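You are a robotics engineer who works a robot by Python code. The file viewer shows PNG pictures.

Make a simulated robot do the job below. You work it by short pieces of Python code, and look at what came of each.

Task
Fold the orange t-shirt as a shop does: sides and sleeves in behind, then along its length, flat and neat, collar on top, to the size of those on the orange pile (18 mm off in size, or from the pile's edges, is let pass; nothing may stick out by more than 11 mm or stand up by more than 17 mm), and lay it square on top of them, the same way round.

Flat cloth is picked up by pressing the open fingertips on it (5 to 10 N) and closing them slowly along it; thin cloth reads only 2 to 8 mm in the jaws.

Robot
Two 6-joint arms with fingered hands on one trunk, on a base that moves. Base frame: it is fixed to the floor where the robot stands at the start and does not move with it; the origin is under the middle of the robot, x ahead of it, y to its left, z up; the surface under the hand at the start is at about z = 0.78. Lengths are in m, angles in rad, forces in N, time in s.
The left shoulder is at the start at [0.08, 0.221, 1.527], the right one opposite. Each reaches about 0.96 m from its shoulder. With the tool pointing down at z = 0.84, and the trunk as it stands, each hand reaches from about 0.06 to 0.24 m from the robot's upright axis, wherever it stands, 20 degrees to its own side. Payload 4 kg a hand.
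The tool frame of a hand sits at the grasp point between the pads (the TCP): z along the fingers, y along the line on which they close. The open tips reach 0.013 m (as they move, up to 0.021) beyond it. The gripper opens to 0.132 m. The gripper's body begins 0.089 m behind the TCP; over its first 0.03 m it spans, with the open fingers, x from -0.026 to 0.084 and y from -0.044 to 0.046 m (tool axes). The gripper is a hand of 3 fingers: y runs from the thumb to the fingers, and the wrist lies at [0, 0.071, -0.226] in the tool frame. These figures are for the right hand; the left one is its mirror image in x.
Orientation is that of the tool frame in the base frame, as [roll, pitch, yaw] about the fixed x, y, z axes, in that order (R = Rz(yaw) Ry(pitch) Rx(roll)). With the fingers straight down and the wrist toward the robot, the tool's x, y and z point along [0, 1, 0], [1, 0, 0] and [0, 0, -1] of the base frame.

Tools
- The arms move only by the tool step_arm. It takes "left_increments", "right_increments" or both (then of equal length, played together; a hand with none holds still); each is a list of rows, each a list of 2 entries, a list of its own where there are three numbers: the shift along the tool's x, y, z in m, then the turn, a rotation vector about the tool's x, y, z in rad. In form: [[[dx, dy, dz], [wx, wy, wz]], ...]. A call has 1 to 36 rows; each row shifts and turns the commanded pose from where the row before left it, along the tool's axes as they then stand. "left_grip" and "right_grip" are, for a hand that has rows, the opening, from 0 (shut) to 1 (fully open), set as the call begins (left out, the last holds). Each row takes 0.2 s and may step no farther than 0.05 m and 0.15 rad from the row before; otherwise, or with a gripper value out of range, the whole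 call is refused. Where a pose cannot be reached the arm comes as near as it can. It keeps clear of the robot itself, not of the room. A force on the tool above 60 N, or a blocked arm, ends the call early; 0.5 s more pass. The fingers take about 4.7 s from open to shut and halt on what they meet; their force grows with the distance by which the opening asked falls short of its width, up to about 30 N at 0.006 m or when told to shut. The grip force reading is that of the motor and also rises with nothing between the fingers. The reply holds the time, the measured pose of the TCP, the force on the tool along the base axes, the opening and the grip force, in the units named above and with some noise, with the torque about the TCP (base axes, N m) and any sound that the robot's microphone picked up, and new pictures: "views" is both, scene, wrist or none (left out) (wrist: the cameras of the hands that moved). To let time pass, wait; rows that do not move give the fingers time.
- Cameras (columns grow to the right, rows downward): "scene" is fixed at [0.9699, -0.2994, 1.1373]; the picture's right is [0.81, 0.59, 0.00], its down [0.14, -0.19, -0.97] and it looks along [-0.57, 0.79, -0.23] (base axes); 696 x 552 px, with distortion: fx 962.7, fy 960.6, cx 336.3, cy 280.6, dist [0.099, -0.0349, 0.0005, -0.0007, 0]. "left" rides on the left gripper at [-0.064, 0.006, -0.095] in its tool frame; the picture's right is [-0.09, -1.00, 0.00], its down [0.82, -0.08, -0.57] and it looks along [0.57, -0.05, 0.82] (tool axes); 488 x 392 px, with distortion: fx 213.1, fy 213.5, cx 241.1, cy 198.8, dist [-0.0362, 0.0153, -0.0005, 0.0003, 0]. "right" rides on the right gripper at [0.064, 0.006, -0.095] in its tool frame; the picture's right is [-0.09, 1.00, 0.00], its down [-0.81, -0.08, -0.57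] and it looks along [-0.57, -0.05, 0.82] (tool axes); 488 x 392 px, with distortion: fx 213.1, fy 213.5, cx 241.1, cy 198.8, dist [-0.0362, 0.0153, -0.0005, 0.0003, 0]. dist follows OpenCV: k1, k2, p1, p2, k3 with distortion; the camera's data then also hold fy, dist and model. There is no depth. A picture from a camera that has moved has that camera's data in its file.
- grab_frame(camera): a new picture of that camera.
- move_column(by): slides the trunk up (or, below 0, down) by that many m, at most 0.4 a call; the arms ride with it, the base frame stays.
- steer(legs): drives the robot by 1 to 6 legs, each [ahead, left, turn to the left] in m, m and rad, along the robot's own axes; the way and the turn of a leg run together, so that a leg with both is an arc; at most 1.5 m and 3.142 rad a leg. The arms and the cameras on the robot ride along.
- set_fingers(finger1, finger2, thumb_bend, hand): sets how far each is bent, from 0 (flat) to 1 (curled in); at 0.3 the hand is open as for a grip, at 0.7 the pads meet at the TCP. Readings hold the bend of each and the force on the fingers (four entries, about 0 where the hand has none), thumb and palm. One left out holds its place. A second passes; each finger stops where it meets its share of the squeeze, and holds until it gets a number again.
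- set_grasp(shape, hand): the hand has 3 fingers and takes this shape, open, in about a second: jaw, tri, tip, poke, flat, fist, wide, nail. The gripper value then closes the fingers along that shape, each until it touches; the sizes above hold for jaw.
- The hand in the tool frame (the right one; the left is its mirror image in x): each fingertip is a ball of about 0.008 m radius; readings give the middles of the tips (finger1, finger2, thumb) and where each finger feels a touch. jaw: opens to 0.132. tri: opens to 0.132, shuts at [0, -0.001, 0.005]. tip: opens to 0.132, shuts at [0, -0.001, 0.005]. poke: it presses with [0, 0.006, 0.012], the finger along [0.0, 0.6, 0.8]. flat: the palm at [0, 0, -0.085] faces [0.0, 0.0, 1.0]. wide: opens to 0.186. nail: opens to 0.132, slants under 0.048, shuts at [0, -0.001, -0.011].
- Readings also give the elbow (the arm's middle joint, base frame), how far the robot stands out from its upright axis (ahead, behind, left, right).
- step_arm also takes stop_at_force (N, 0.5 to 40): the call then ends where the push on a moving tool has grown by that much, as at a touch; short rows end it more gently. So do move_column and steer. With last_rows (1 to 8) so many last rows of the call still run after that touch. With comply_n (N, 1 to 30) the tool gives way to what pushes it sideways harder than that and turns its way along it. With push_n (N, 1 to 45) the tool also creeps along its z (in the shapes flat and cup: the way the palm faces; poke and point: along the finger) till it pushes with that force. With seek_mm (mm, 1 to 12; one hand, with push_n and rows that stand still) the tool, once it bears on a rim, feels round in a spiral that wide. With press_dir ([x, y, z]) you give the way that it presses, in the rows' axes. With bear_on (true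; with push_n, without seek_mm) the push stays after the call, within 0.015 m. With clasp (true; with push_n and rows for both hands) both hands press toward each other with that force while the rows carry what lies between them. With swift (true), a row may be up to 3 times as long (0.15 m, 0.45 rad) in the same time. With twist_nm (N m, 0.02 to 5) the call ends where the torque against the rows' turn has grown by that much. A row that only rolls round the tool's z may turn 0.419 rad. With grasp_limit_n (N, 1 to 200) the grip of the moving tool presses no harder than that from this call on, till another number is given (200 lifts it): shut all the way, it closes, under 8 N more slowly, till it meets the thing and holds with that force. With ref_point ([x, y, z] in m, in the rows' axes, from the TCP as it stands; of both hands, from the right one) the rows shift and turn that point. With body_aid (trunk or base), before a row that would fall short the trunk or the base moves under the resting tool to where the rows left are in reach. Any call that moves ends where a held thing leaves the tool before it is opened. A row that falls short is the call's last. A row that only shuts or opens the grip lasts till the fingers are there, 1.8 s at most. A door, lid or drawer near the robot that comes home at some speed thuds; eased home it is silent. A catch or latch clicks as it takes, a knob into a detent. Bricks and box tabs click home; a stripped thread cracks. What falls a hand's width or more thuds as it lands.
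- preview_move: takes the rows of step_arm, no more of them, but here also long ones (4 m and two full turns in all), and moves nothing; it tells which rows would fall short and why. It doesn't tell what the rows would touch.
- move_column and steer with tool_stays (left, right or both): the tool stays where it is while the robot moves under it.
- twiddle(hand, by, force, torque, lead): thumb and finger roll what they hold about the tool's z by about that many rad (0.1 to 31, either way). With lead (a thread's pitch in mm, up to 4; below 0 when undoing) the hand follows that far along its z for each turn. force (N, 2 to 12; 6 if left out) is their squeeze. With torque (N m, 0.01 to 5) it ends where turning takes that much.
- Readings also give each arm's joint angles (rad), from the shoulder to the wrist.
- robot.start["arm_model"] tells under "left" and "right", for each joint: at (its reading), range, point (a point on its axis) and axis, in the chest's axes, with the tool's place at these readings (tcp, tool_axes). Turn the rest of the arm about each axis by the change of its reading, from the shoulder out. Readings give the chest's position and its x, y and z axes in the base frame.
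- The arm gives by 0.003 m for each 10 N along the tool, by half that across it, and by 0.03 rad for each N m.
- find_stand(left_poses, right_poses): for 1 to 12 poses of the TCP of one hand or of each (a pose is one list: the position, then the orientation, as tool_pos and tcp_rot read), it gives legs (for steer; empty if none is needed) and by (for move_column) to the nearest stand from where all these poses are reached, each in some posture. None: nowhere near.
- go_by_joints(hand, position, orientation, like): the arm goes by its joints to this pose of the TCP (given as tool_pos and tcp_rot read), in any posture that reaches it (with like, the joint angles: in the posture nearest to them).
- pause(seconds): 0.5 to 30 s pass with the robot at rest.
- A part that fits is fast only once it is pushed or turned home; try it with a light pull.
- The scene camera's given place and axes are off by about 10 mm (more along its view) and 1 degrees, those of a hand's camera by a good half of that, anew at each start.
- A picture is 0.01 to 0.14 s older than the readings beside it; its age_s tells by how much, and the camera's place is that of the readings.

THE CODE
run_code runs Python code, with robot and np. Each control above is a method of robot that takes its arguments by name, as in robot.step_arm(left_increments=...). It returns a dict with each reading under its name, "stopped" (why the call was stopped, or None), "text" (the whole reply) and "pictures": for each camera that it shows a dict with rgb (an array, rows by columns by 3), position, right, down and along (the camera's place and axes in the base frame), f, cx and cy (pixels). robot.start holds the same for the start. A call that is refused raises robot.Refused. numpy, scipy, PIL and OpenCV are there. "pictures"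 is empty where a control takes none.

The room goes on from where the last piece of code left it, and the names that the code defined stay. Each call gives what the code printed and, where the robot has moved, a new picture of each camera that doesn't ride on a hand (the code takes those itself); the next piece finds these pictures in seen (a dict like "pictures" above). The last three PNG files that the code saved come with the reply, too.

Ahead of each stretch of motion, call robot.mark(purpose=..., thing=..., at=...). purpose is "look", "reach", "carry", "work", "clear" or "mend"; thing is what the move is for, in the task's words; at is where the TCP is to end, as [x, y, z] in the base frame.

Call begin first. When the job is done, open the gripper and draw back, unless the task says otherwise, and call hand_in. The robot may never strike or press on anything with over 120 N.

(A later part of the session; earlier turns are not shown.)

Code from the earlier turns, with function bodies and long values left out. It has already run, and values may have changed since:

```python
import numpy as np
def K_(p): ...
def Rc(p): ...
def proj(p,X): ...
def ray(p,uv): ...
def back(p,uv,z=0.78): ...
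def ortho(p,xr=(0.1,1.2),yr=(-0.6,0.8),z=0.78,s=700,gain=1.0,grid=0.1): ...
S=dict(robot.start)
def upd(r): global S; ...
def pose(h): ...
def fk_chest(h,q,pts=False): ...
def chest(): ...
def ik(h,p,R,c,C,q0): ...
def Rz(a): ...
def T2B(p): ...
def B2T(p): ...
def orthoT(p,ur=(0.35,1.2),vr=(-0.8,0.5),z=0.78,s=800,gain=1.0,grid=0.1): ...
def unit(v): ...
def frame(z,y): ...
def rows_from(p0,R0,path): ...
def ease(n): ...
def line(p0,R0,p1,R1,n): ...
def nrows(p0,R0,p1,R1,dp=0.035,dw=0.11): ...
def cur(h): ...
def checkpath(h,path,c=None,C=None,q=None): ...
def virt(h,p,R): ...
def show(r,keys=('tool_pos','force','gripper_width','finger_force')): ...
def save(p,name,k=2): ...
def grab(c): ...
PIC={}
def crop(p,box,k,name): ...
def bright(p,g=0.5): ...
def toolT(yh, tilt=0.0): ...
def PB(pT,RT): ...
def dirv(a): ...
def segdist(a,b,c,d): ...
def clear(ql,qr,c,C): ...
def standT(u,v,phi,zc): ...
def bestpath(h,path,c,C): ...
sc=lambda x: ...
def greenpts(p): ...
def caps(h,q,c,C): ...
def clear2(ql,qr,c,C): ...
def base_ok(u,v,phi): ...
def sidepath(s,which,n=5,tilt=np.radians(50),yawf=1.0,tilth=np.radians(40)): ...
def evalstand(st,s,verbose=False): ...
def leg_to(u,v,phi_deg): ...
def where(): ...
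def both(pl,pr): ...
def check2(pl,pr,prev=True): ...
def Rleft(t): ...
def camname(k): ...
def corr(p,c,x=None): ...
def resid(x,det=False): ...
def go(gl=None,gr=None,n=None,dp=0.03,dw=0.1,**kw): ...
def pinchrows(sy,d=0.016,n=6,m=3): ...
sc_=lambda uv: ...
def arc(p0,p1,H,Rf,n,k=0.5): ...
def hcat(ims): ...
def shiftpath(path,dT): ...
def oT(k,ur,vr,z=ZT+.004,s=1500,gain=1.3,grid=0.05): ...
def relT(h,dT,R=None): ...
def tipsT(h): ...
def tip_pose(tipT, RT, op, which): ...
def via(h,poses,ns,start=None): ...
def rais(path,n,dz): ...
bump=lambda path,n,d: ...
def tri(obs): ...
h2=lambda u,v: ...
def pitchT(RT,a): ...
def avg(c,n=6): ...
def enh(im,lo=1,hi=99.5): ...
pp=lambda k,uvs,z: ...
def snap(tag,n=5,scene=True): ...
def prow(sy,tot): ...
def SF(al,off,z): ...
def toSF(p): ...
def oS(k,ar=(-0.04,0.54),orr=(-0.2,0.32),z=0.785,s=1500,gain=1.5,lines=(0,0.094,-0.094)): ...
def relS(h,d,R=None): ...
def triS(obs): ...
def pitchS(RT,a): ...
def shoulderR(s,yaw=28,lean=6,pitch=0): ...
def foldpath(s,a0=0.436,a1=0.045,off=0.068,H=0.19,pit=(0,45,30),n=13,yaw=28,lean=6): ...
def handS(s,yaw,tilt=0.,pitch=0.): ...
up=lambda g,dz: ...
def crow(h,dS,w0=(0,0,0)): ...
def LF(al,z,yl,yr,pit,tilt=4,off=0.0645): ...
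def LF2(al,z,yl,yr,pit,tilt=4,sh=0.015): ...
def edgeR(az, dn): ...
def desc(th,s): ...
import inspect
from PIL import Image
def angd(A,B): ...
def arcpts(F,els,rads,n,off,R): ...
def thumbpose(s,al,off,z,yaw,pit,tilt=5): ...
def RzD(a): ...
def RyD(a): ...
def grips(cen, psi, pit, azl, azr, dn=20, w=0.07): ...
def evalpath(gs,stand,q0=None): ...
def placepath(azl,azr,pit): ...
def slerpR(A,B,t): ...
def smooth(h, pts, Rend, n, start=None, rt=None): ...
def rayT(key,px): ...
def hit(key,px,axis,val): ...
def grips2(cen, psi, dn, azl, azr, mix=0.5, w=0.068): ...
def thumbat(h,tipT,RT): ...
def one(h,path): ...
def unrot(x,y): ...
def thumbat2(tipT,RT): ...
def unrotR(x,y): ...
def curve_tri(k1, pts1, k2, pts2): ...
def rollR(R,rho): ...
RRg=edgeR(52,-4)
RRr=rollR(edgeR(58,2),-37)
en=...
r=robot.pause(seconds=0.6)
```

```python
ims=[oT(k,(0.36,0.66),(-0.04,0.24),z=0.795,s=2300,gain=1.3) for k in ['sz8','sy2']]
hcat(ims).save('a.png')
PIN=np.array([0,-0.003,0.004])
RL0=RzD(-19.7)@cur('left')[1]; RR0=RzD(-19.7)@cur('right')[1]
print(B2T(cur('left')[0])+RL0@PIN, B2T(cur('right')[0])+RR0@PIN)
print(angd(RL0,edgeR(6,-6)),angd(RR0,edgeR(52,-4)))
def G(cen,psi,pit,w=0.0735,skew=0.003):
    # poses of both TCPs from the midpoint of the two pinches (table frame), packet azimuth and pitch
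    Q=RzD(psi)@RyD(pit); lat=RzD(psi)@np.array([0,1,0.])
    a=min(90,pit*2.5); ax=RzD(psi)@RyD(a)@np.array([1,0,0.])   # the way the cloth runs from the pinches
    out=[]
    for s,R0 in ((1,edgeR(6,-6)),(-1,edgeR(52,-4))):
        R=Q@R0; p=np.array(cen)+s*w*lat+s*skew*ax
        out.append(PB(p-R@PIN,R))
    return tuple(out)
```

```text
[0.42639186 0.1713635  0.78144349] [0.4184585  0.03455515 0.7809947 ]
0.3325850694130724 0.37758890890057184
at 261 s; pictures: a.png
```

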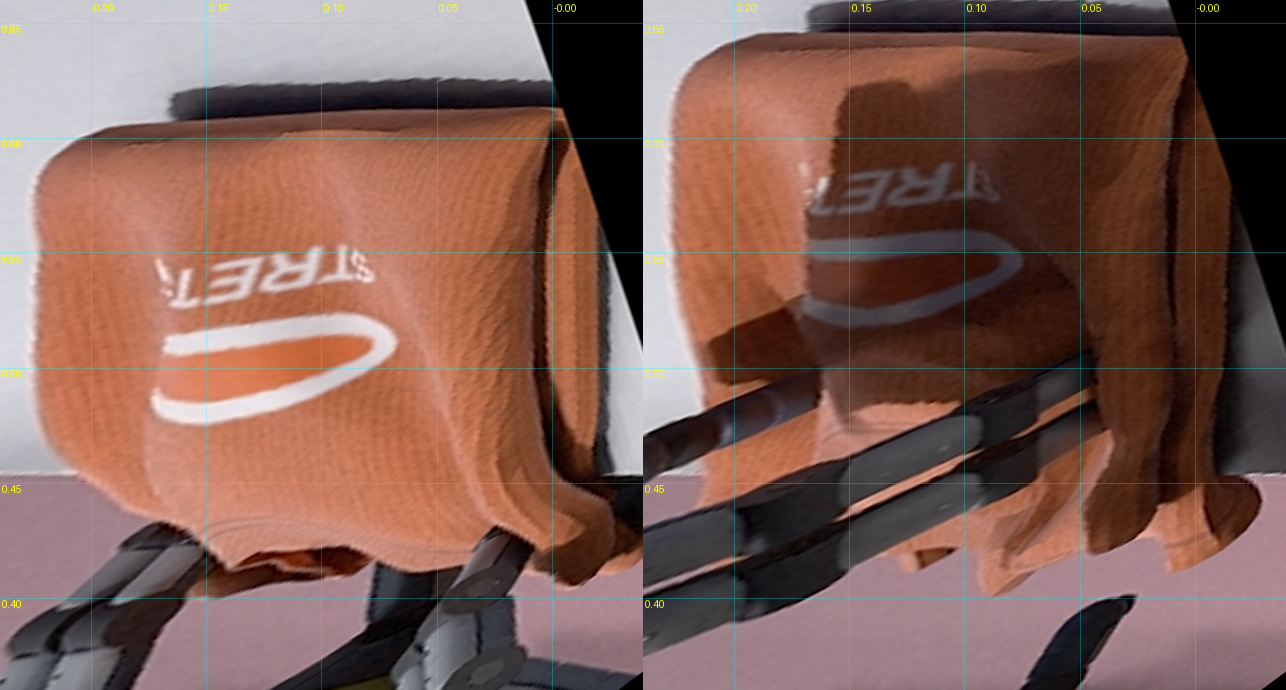

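```python
Xc=np.array([0.9699,-0.2994,1.1373])
found=[]
for k,p in PIC.items():
    if k[0] in 'lr':
        try:
            d=Xc-np.array(p['position'])
            if d@np.array(p['along'])>0.1:
                uv=np.array(proj(p,Xc)).ravel()
                ang=np.degrees(np.arccos(d@np.array(p['along'])/np.linalg.norm(d)))
                if -60<uv[0]<548 and -60<uv[1]<452 and ang<62: found.append((k,np.round(uv),round(ang)))
        except Exception as e: pass
print(found)
# pictures that show the table's right part
Xp=T2B(np.array([0.75,-0.45,0.79])); f2=[]
for k,p in PIC.items():
    if k[0] in 'lr':
        d=Xp-np.array(p['position']); ang=np.degrees(np.arccos(d@np.array(p['along'])/np.linalg.norm(d)))
        if ang<40: f2.append((k,round(ang),round(np.linalg.norm(d),2)))
print(f2)
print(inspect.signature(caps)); c,C=standT(0.008,0.075,0,1.422)
print(caps('right',np.array(S['right_joint angles']),c,C))
```

```text
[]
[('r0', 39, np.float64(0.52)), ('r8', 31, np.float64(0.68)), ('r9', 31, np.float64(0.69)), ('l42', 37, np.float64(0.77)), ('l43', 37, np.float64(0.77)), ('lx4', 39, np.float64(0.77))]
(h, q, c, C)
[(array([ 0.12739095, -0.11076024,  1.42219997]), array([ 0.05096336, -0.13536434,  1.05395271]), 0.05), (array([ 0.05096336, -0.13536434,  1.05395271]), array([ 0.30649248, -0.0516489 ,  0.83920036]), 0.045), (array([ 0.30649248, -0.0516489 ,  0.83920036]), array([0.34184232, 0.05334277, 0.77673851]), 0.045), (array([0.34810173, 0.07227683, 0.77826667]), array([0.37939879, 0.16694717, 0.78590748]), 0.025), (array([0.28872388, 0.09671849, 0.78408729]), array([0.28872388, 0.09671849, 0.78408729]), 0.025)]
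at 261 s; pictures: none, as the robot has not moved
```

```python
hcat([Image.fromarray(bright(PIC[k],0.8)['rgb']).resize((732,588),Image.BICUBIC) for k in ('r0','r8')]).save('a.png')
STAND=(0.325,0.01,-55)
def rel2T(st,xy): 
    a=np.radians(st[2]); return np.array([st[0]+xy[0]*np.cos(a)-xy[1]*np.sin(a), st[1]+xy[0]*np.sin(a)+xy[1]*np.cos(a)])
def rackdist(cps):
    m=9
    for a,b,rad in cps:
        for t in np.linspace(0,1,8):
            p=B2T(a+t*(b-a)); dx=max(0,p[0]-0.35); dy=max(0,p[1]+0.35)
            m=min(m,np.hypot(dx,dy)-rad)
    return m
def walldist(cps): return min(1.15-B2T(x)[0]-rad for a,b,rad in cps for x in (a,b))
leg=leg_to(*STAND); print('leg',leg, where())
def along_leg(st0,leg,t):
    a=leg[2]*t; v=np.array(leg[:2])*t
    A=np.eye(2) if abs(a)<1e-6 else np.array([[np.sin(a),-(1-np.cos(a))],[1-np.cos(a),np.sin(a)]])/a
    p=rel2T(st0,A@v); return (p[0],p[1],st0[2]+np.degrees(a))
st0=(0.008,0.075,0)
for rel,psi in (((0.70,0.15),-30),((0.72,0.20),-33)):
    cen=rel2T(st0,rel)
    g=G((cen[0],cen[1],1.06),psi,36,skew=0.007)
    e=evalpath([g],(*st0,1.422),q0=(np.array([-0.2,0.5,0,1.2,0,-0.3,0.3]),np.array([-0.2,0.5,0,1.2,0.4,-0.9,-0.5])))
    ql,qr=e[4][0][0],e[5][0][0]; print(rel,psi,np.round(e[:4],3),np.round(ql,2),np.round(qr,2),'end',np.round(rel2T(STAND,rel),3))
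    for t in np.linspace(0,1,6):
        st=along_leg(st0,leg,t); c,C=standT(st[0],st[1],np.radians(st[2]),1.422)
        print('  ',np.round(st,3),'base',round(base_ok(*st),3),'rack',round(rackdist(caps('right',qr,c,C)),3),'wall',round(walldist(caps('left',ql,c,C)),3))
```

```text
stand [0.0082 0.075 ] 0.01 chest [-0.0175, 0.073, 1.4219]
leg [0.32334396841344165, 0.092075570435969, -0.9601012259539984] None
(0.7, 0.15) -30 [0.    0.271 0.57  0.063] [ 0.1   0.44  0.    1.63  0.13 -1.74 -0.51] [-0.42  0.29  0.    1.76  0.34 -1.44  0.33] end [ 0.849 -0.477]
   [0.008 0.075 0.   ] base 0.19 rack 0.153 wall 0.382
   [  0.074   0.087 -11.002] base 0.152 rack 0.155 wall 0.289
   [  0.141   0.086 -22.004] base 0.118 rack 0.152 wall 0.222
   [  0.207   0.073 -33.006] base 0.121 rack 0.117 wall 0.185
   [  0.269   0.047 -44.008] base 0.096 rack 0.067 wall 0.179
   [  0.325   0.01  -55.01 ] base 0.059 rack 0.018 wall 0.203
(0.72, 0.2) -33 [0.    0.307 0.654 0.063] [ 0.2   0.53  0.    1.48  0.18 -1.7  -0.65] [-0.52  0.38  0.    1.62  0.25 -1.35  0.46] end [ 0.902 -0.465]
   [0.008 0.075 0.   ] base 0.19 rack 0.153 wall 0.359
   [  0.074   0.087 -11.002] base 0.152 rack 0.155 wall 0.257
   [  0.141   0.086 -22.004] base 0.118 rack 0.152 wall 0.183
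   [  0.207   0.073 -33.006] base 0.121 rack 0.136 wall 0.139
   [  0.269   0.047 -44.008] base 0.096 rack 0.091 wall 0.129
   [  0.325   0.01  -55.01 ] base 0.059 rack 0.04 wall 0.147
at 261 s; pictures: a.png
```

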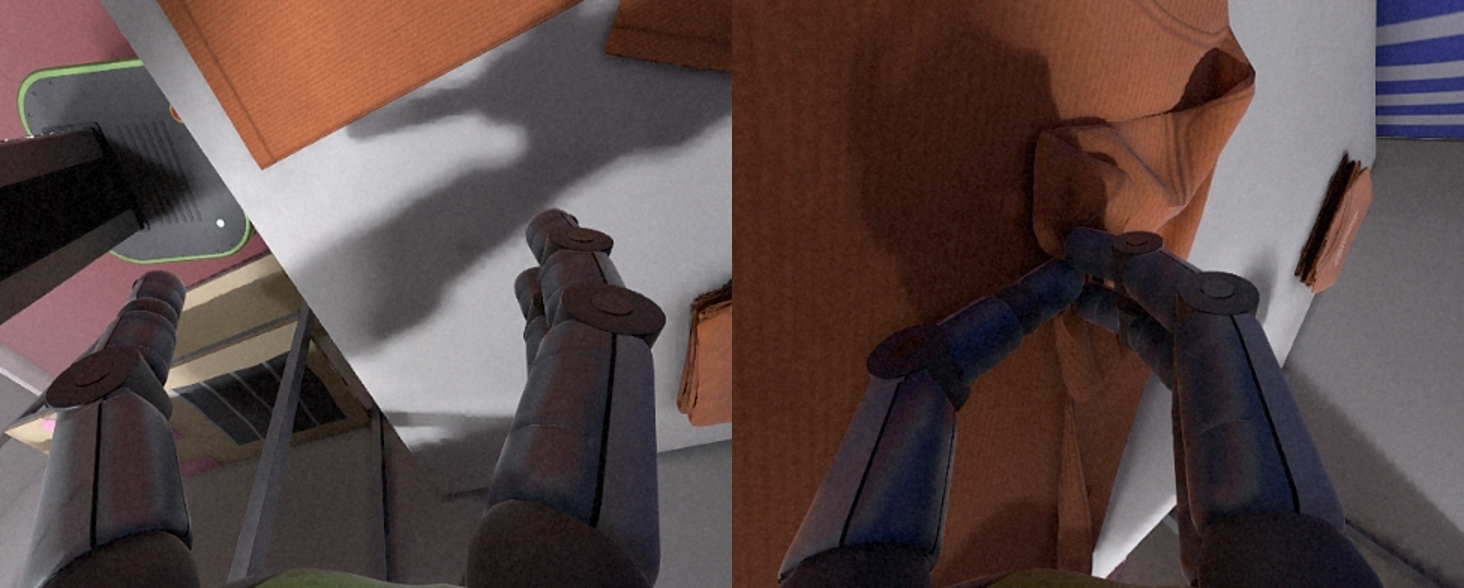

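```python
q0c=(np.array([0.2,0.53,0,1.48,0.18,-1.7,-0.65]),np.array([-0.52,0.38,0,1.62,0.25,-1.35,0.46]))
def laypath(p1=36,p2=50):
    return [G((0.91,-0.47,1.055),-88,p1,skew=0.007),G((0.929,-0.575,1.02),-88,p1,skew=0.007),G((0.927,-0.50,0.95),-88,(p1+p2)/2,skew=0.007),G((0.925,-0.42,0.845),-88,p2,skew=0.007),G((0.923,-0.34,0.85),-88,p2,skew=0.007),G((0.92,-0.33,0.95),-88,p2,skew=0.007)]
for st in ((0.325,0.01,-55),(0.33,0.03,-55),(0.33,0.045,-55),(0.345,0.02,-52),(0.35,0.02,-50),(0.36,0.02,-47),(0.31,0.04,-60),(0.37,0.01,-45)):
    e=evalpath(laypath(),(*st,1.422),q0=q0c); c,C=standT(st[0],st[1],np.radians(st[2]),1.422)
    print(st,'base',round(base_ok(*st),3),np.round(e[:4],3),'q4L',[round(o[0][3],2) for o in e[4]][1:4],'rack',[round(rackdist(caps('right',o[0],c,C)),3) for o in e[5]],'wall',round(min(walldist(caps('left',o[0],c,C)) for o in e[4]),3))
st=(0.33,0.03,-55); e=evalpath(laypath(),(*st,1.422),q0=q0c); c,C=standT(st[0],st[1],np.radians(st[2]),1.422)
for o in e[5]: print(np.round(o[0],2),[np.round(B2T(x[0]),2).tolist() for x in caps('right',o[0],c,C)[:3]])
for o in e[4]: print(np.round(o[0],2),[np.round(B2T(x[0]),2).tolist() for x in caps('left',o[0],c,C)[:3]])
```

```text
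(0.325, 0.01, -55) base 0.059 [0.    0.258 0.679 0.06 ] q4L [np.float64(0.83), np.float64(0.97), np.float64(0.89)] rack [np.float64(0.041), np.float64(0.001), np.float64(0.024), np.float64(0.048), np.float64(0.08), np.float64(0.084)] wall 0.119
(0.33, 0.03, -55) base 0.044 [0.    0.27  0.676 0.06 ] q4L [np.float64(0.72), np.float64(0.89), np.float64(0.82)] rack [np.float64(0.052), np.float64(0.013), np.float64(0.036), np.float64(0.06), np.float64(0.092), np.float64(0.096)] wall 0.119
(0.33, 0.045, -55) base 0.033 [0.    0.284 0.68  0.06 ] q4L [np.float64(0.58), np.float64(0.8), np.float64(0.73)] rack [np.float64(0.059), np.float64(0.02), np.float64(0.044), np.float64(0.068), np.float64(0.101), np.float64(0.105)] wall 0.119
(0.345, 0.02, -52) base 0.045 [0.    0.259 0.639 0.06 ] q4L [np.float64(0.78), np.float64(0.94), np.float64(0.87)] rack [np.float64(0.05), np.float64(0.013), np.float64(0.035), np.float64(0.059), np.float64(0.087), np.float64(0.09)] wall 0.119
(0.35, 0.02, -50) base 0.044 [0.    0.263 0.623 0.06 ] q4L [np.float64(0.73), np.float64(0.91), np.float64(0.84)] rack [np.float64(0.051), np.float64(0.016), np.float64(0.037), np.float64(0.059), np.float64(0.086), np.float64(0.089)] wall 0.119
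(0.36, 0.02, -47) base 0.04 [0.    0.268 0.599 0.06 ] q4L [np.float64(0.67), np.float64(0.87), np.float64(0.81)] rack [np.float64(0.054), np.float64(0.02), np.float64(0.04), np.float64(0.061), np.float64(0.086), np.float64(0.089)] wall 0.119
(0.31, 0.04, -60) base 0.04 [0.    0.279 0.579 0.06 ] q4L [np.float64(0.69), np.float64(0.86), np.float64(0.78)] rack [np.float64(0.053), np.float64(0.011), np.float64(0.036), np.float64(0.06), np.float64(0.099), np.float64(0.103)] wall 0.119
(0.37, 0.01, -45) base 0.035 [0.    0.259 0.581 0.06 ] q4L [np.float64(0.74), np.float64(0.91), np.float64(0.86)] rack [np.float64(0.05), np.float64(0.02), np.float64(0.038), np.float64(0.057), np.float64(0.08), np.float64(0.082)] wall 0.119
[-0.48  0.41  0.    1.55  0.27 -1.33  0.41] [[0.19, -0.16, 1.42], [0.36, -0.24, 1.09], [0.65, -0.4, 1.19]]
[-0.34  0.6   0.    1.14  0.38 -1.16  0.2 ] [[0.19, -0.16, 1.42], [0.39, -0.3, 1.14], [0.67, -0.5, 1.16]]
[-0.42  0.49  0.    1.15  0.44 -1.1   0.28] [[0.19, -0.16, 1.42], [0.37, -0.27, 1.11], [0.67, -0.44, 1.1]]
[-0.52  0.44  0.    0.95  0.56 -0.88  0.27] [[0.19, -0.16, 1.42], [0.37, -0.24, 1.1], [0.67, -0.38, 1.0]]
[-0.67  0.33  0.    1.13  0.44 -0.87  0.48] [[0.19, -0.16, 1.42], [0.34, -0.2, 1.08], [0.66, -0.3, 1.0]]
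[-0.69  0.29  0.    1.48  0.36 -1.15  0.64] [[0.19, -0.16, 1.42], [0.33, -0.2, 1.07], [0.66, -0.29, 1.1]]
[ 0.17  0.58  0.    1.38  0.17 -1.65 -0.63] [[0.55, 0.09, 1.42], [0.72, -0.07, 1.13], [0.95, -0.31, 1.23]]
[ 0.08  0.89  0.    0.72  0.14 -1.28 -0.6 ] [[0.55, 0.09, 1.42], [0.75, -0.15, 1.22], [0.97, -0.41, 1.19]]
[ 0.13  0.71  0.    0.89  0.08 -1.38 -0.65] [[0.55, 0.09, 1.42], [0.74, -0.11, 1.16], [0.97, -0.36, 1.14]]
[ 0.2   0.6   0.    0.82  0.01 -1.29 -0.71] [[0.55, 0.09, 1.42], [0.73, -0.07, 1.14], [0.97, -0.31, 1.05]]
[ 0.3   0.4   0.    1.17  0.02 -1.44 -0.82] [[0.55, 0.09, 1.42], [0.7, -0.02, 1.09], [0.97, -0.23, 1.05]]
[ 0.32  0.39  0.    1.48  0.02 -1.74 -0.82] [[0.55, 0.09, 1.42], [0.69, -0.01, 1.09], [0.96, -0.22, 1.15]]
at 261 s; pictures: none, as the robot has not moved
```

```python
from PIL import ImageDraw
cand=[]
Xr=T2B(np.array([0.32,-0.37,1.1]))
for k,p in PIC.items():
    if k[0] in 'lr':
        d=Xr-np.array(p['position']); ang=np.degrees(np.arccos(d@np.array(p['along'])/np.linalg.norm(d)))
        uv=np.array(proj(p,Xr)).ravel()
        if ang<60 and -30<uv[0]<518 and -30<uv[1]<422: cand.append((k,np.round(uv).tolist()))
print(cand)
def mark3d(k,lines,sc=2):
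    cam={'l':'left','r':'right','s':'scene'}[k[0]]; p=corr(PIC[k],cam)
    im=Image.fromarray(bright(PIC[k],0.7)['rgb']); im=im.resize((im.width*sc,im.height*sc),Image.BICUBIC); d=ImageDraw.Draw(im)
    for (u,v),col in lines:
        for z in np.arange(0,1.5,0.1):
            X=T2B(np.array([u,v,z])); dd=X-np.array(p['position'])
            if dd@np.array(p['along'])/np.linalg.norm(dd)>0.5:
                x,y=np.array(proj(p,X)).ravel()*sc; d.ellipse([x-3,y-3,x+3,y+3],fill=col); d.text((x+4,y),f'{z:.1f}',fill=col)
    return im
L_=[((0.30,-0.376),'yellow'),((0.35,-0.35),'cyan')]
hcat([mark3d('lx9',L_),mark3d('lx8',L_)]).save('a.png')
hcat([mark3d('r0',L_),mark3d('lx7',L_)]).save('b.png')
```

```text
[]
at 261 s; pictures: a.png, b.png
```

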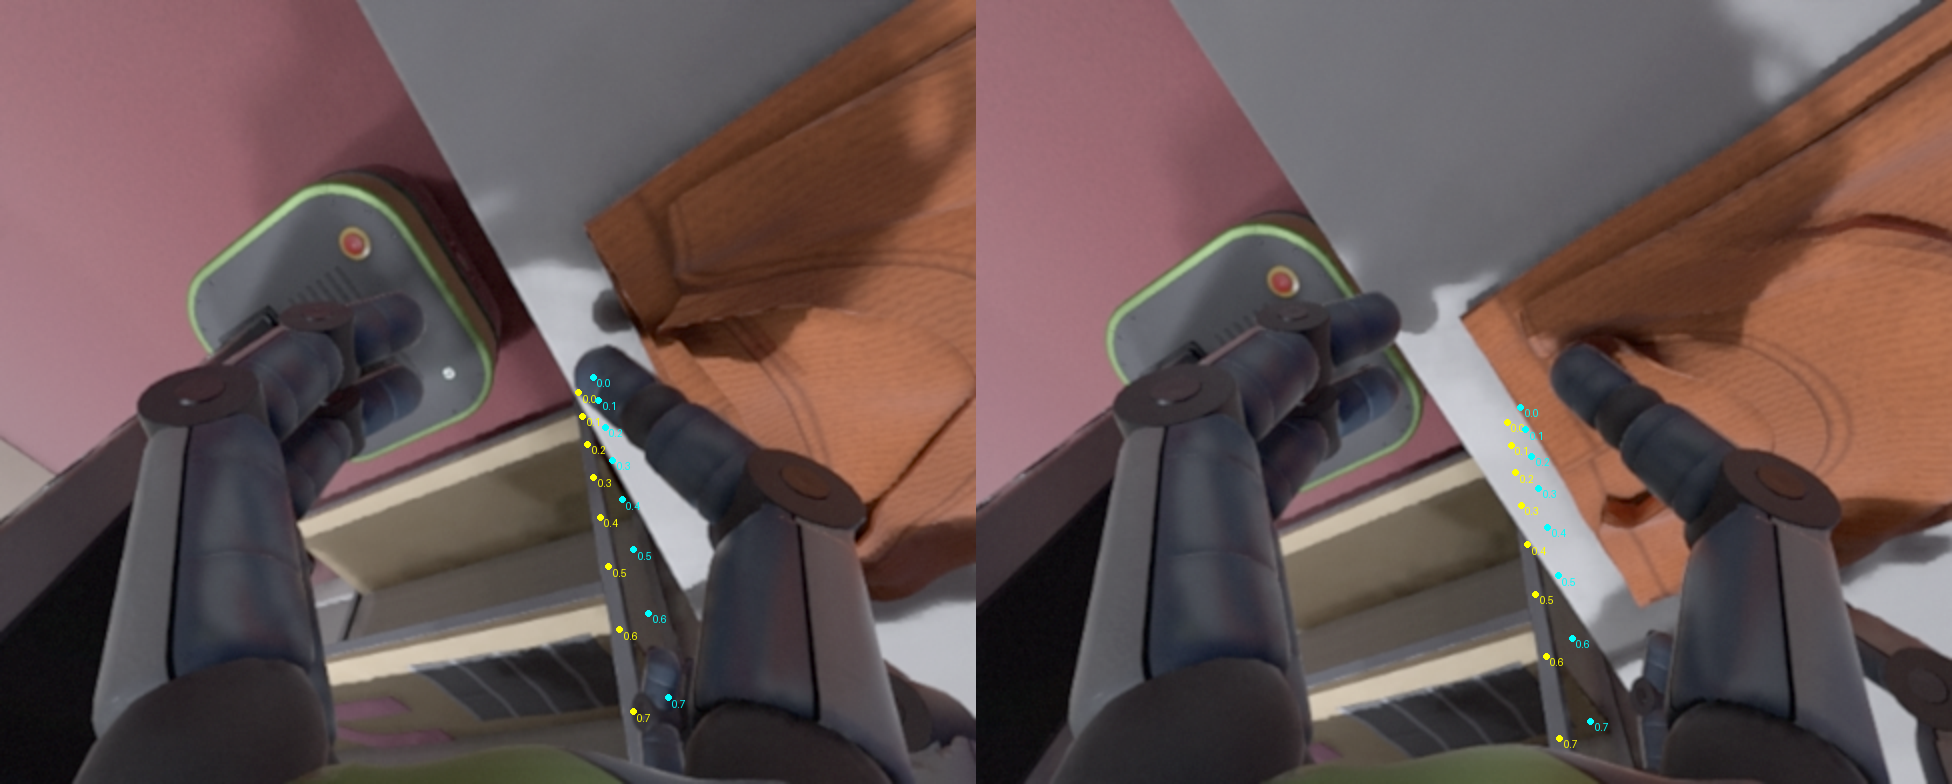

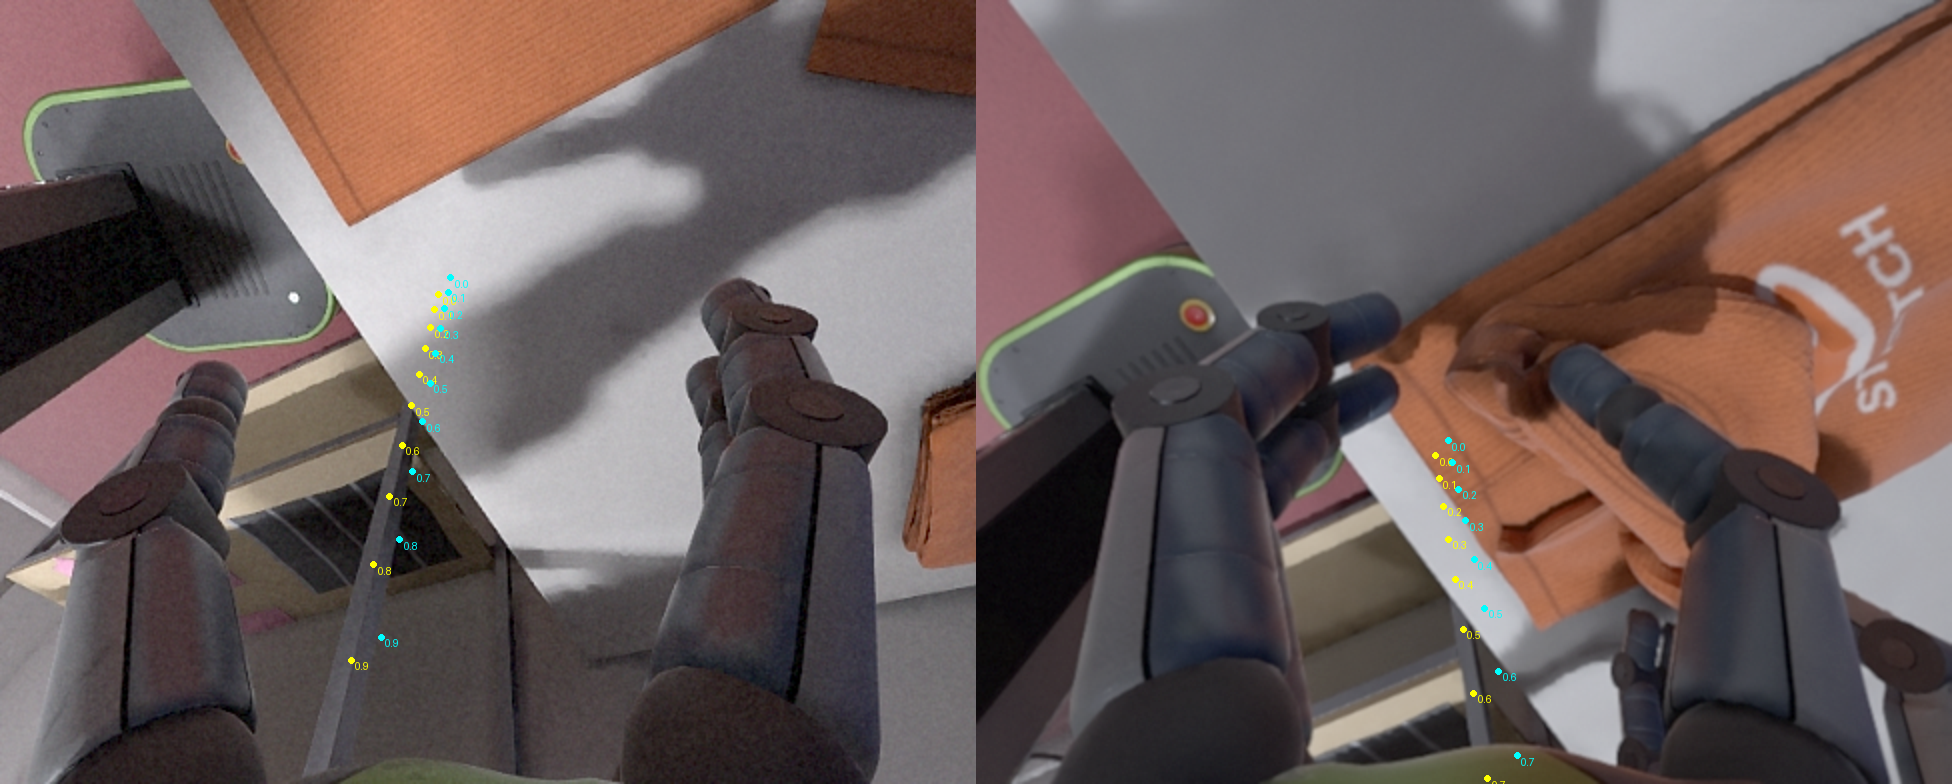

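```python
def G(cen,psi,pit,a,w=0.0735,skew=0.007):
    Q=RzD(psi)@RyD(pit); lat=RzD(psi)@np.array([0,1,0.]); ax=RzD(psi)@RyD(a)@np.array([1,0,0.])
    out=[]
    for s,R0 in ((1,edgeR(4,-6)),(-1,edgeR(50,-4))):
        R=Q@R0; p=np.array(cen)+s*w*lat+s*skew*ax
        out.append(PB(p-R@PIN,R))
    return tuple(out)
from scipy.interpolate import PchipInterpolator
def Gpath(keys,n):
    K=np.array(keys,float); d=np.r_[0,np.cumsum(np.linalg.norm(np.diff(K[:,:3],axis=0),axis=1)+np.abs(np.diff(K[:,3]))*0.002+1e-4)]; d/=d[-1]
    f=PchipInterpolator(d,K,axis=0); L=[];R_=[]
    for i in range(1,n+1):
        t=i/n; k=f(0.5*t+0.5*(3*t*t-2*t**3)); a,b=G(k[:3],*k[3:]); L.append(a);R_.append(b)
    return L,R_
keys=[(0.4224,0.103,0.7812,2.5,0,0,0.068,0.007),
      (0.424,0.103,0.822,2.5,10,10,0.072,0.007),
      (0.448,0.104,0.875,2.5,24,30,0.0735,0.007),
      (0.495,0.106,0.928,2.5,34,52,0.0735,0.007),
      (0.555,0.109,0.968,2.5,38,78,0.0735,0.007),
      (0.585,0.110,1.02,2.5,38,90,0.0735,0.007)]
g0=G(keys[0][:3],*keys[0][3:]); print([np.round(B2T(g[0]),4) for g in g0])
pl,pr=Gpath(keys,24)
check2(pl,pr)
```

```text
[array([0.4222, 0.1708, 0.7838]), array([0.4158, 0.0314, 0.7839])]
err 0.0 0.0 margin 0.16 0.13 clear [0.06 0.06 0.06 0.06 0.06 0.06 0.06 0.06 0.06 0.06 0.06 0.06 0.06 0.06 0.06 0.06 0.06 0.06 0.06 0.07 0.07 0.07 0.07 0.07]
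end q [-0.38  0.05  2.06 -0.18 -1.85  0.39] [ 0.    0.17  1.82  0.71 -1.88 -0.41]
every row is in reach
left fingertips at the last pose, as now bent (base frame): [[0.496, 0.36, 1.022], [0.486, 0.381, 1.022], [0.483, 0.368, 1.004]]
right fingertips at the last pose, as now bent (base frame): [[0.537, 0.237, 1.04], [0.558, 0.229, 1.03], [0.537, 0.231, 1.018]]
at 261 s; pictures: scene
```

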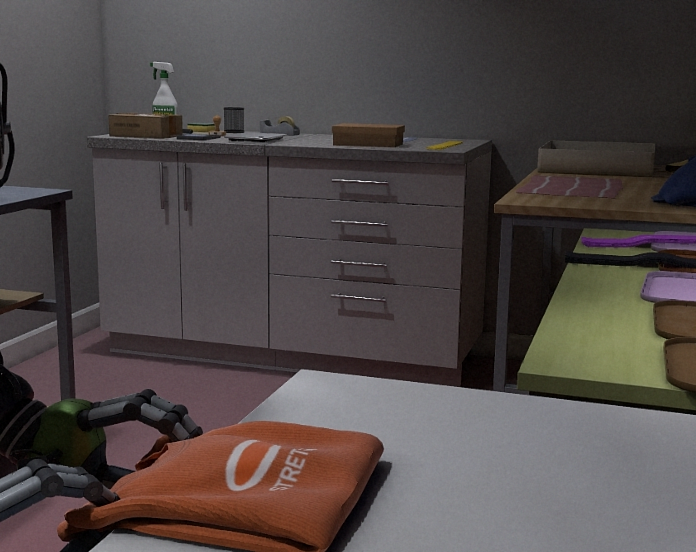

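```python
robot.mark(purpose="carry", thing="orange t-shirt: folded packet", at=[float(x) for x in pl[-1][0]])
r=robot.step_arm(**both(pl[:11],pr[:11])); upd(r); show(r)
print(S['left_fingertips'],S['right_fingertips'])
snap('w0',n=4)
hcat([Image.fromarray(bright(PIC['lw0'],0.7)['rgb']).resize((488*2,392*2),Image.BICUBIC).rotate(-90,expand=True),Image.fromarray(bright(PIC['rw0'],0.7)['rgb']).resize((488*2,392*2),Image.BICUBIC).rotate(90,expand=True)]).save('a.png')
crop(bright(PIC['sw0'],0.7),(0,280,420,552),4,'b.png')
```

```text
t 264.0 stopped None
  left T [0.4698, 0.178, 0.9036] {'force': [0.4, -1.5, -1.0], 'gripper_width': 0.0081, 'finger_force': 0.1}
  right T [0.4675, 0.0272, 0.9118] {'force': [-0.4, -0.1, -1.2], 'gripper_width': 0.0077, 'finger_force': 0.0}
[[-0.0116, 0.0064, 0.0034], [0.0117, 0.0057, 0.0013], [0.0002, -0.0136, 0.0053]] [[0.0123, 0.0063, 0.002], [-0.0115, 0.0064, 0.0016], [-0.0005, -0.0143, 0.0048]]
at 265 s; pictures: scene, a.png, b.png
```

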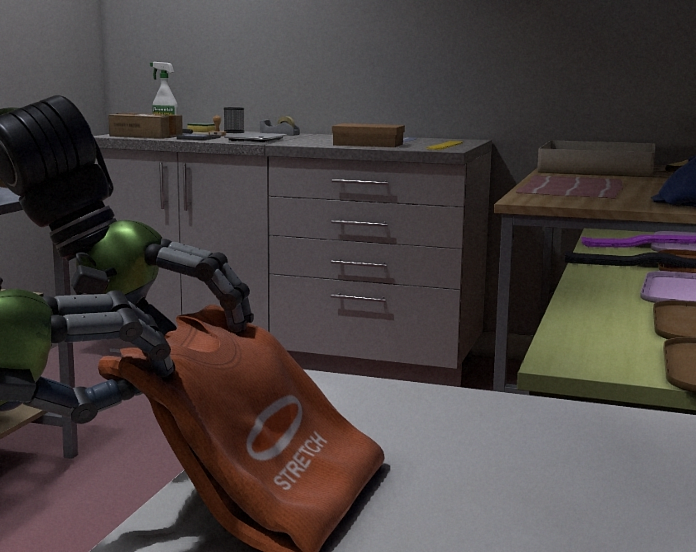

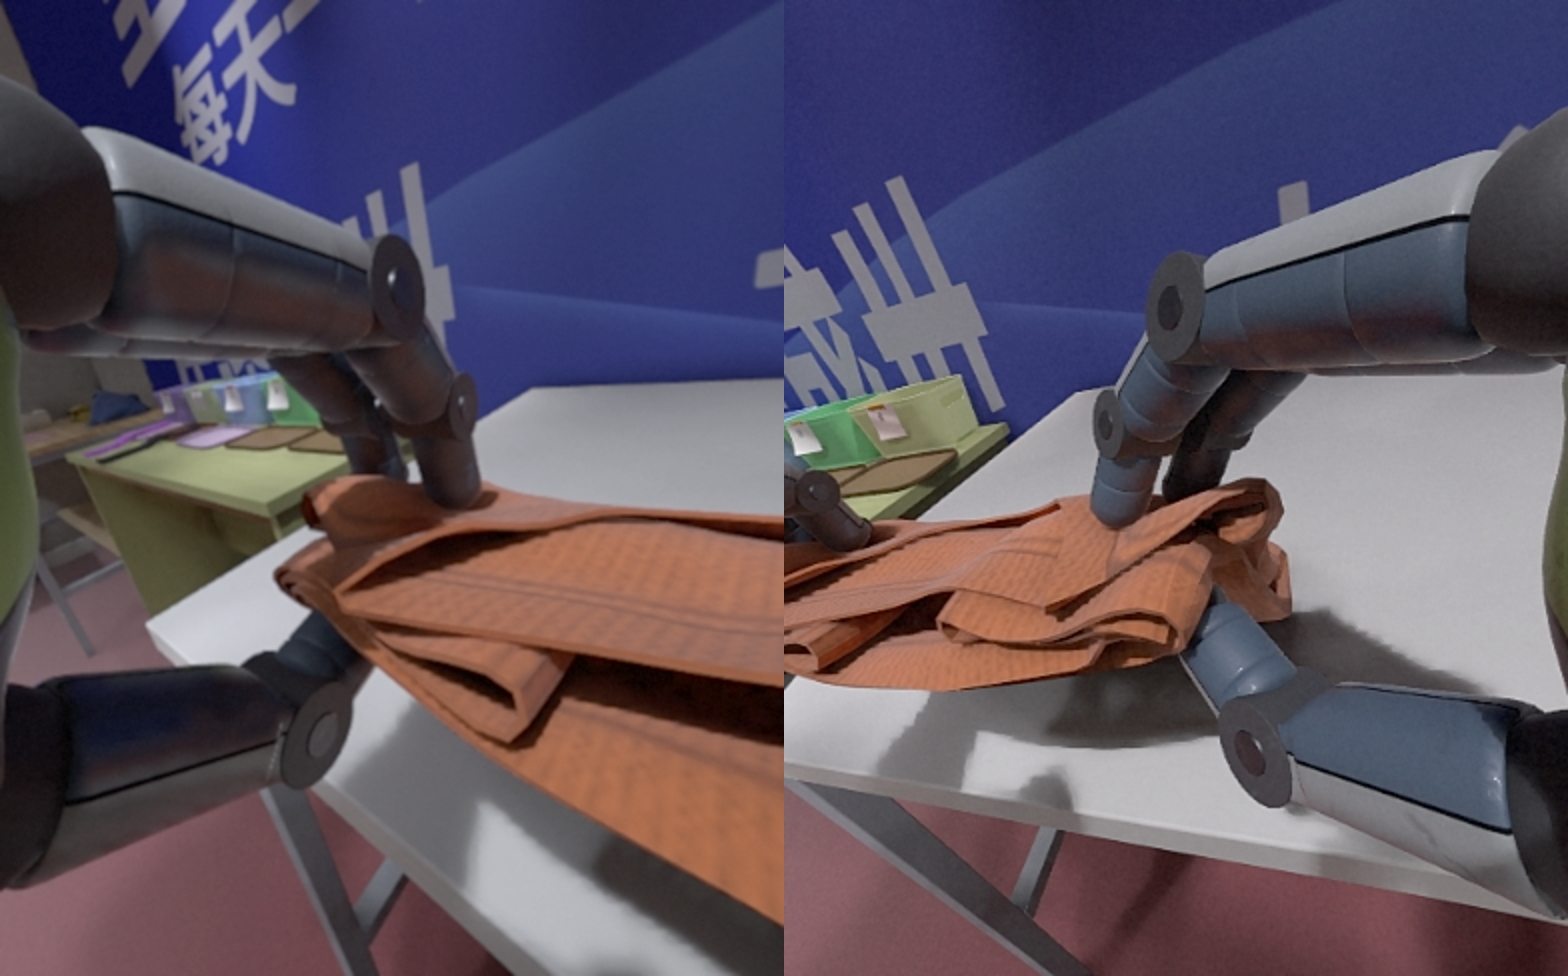

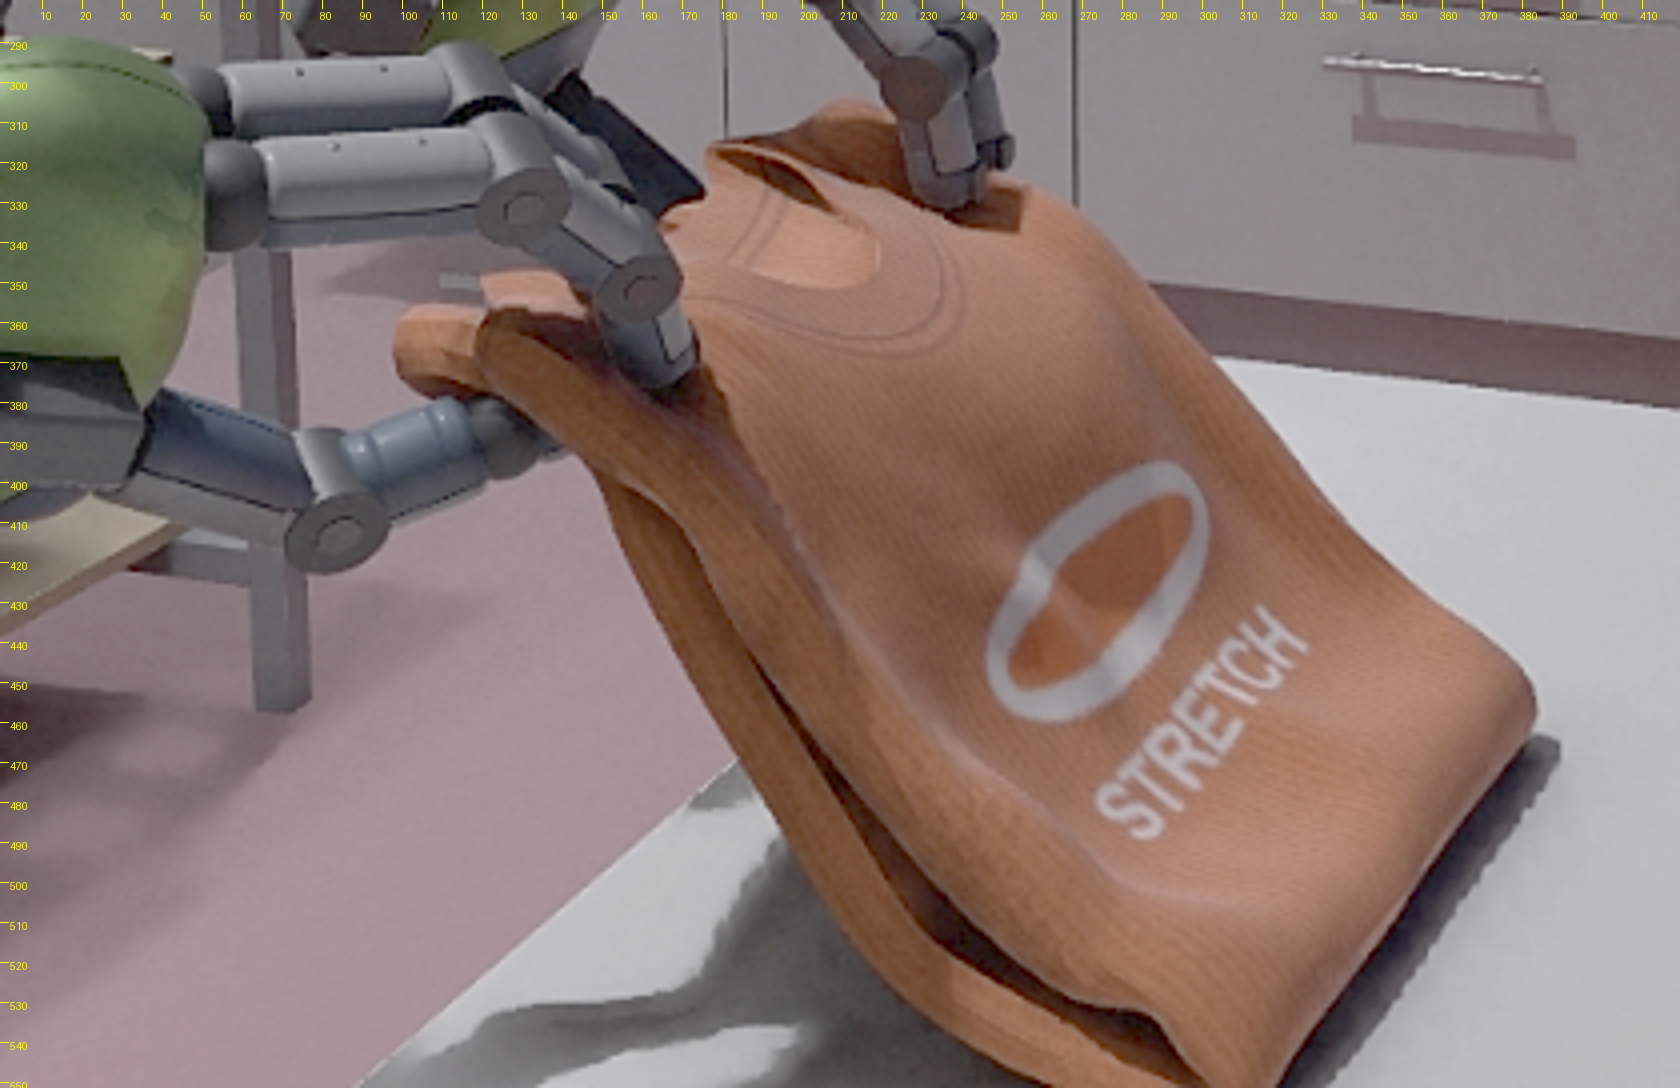

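```python
STAND=(0.34,0.028,-53)
cc=rel2T(st0,(0.734,0.18))
keys=[(0.4715,0.105,0.905,2.5,30,42,0.0735,0.007),
      (0.505,0.106,0.937,2.5,35,56,0.0735,0.007),
      (0.56,0.109,0.975,2.5,38,80,0.073,0.007),
      (0.625,0.135,1.03,-4,38,90,0.073,0.007),
      (cc[0],cc[1],1.06,-35,36,90,0.073,0.007)]
g0=G(keys[0][:3],*keys[0][3:]); print([np.round(B2T(g[0]),4) for g in g0],angd(g0[0][1],cur('left')[1]))
pl,pr=Gpath(keys,26)
check2(pl,pr,prev=False)
robot.mark(purpose="carry", thing="orange t-shirt: folded packet", at=[float(x) for x in pl[-1][0]])
r=robot.step_arm(**both(pl,pr)); upd(r); show(r)
snap('w1',n=4)
hcat([Image.fromarray(bright(PIC['lw1'],0.7)['rgb']).resize((488*2,392*2),Image.BICUBIC).rotate(-90,expand=True),Image.fromarray(bright(PIC['rw1'],0.7)['rgb']).resize((488*2,392*2),Image.BICUBIC).rotate(90,expand=True)]).save('a.png')
crop(bright(PIC['sw1'],0.7),(330,60,696,440),3,'b.png')
```

```text
[array([0.4711, 0.1783, 0.9047]), array([0.4687, 0.0281, 0.9134])] 0.1913828505094832
err 0.0 0.0 margin 0.18 0.2 clear [0.06 0.06 0.06 0.06 0.06 0.06 0.06 0.06 0.06 0.06 0.06 0.06 0.06 0.06 0.06 0.06 0.06 0.06 0.06 0.06 0.06 0.06 0.06 0.06 0.06 0.06]
end q [ 0.17  0.58  1.39  0.2  -1.68 -0.68] [-0.5   0.39  1.62  0.21 -1.37  0.5 ]
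t 271.3 stopped None
  left T [0.7829, 0.3162, 1.0576] {'force': [0.8, -1.2, -0.7], 'gripper_width': 0.0082, 'finger_force': 0.1}
  right T [0.6977, 0.1928, 1.071] {'force': [0.1, 0.5, -0.1], 'gripper_width': 0.0077, 'finger_force': 0.1}
at 274 s; pictures: scene, a.png, b.png
```

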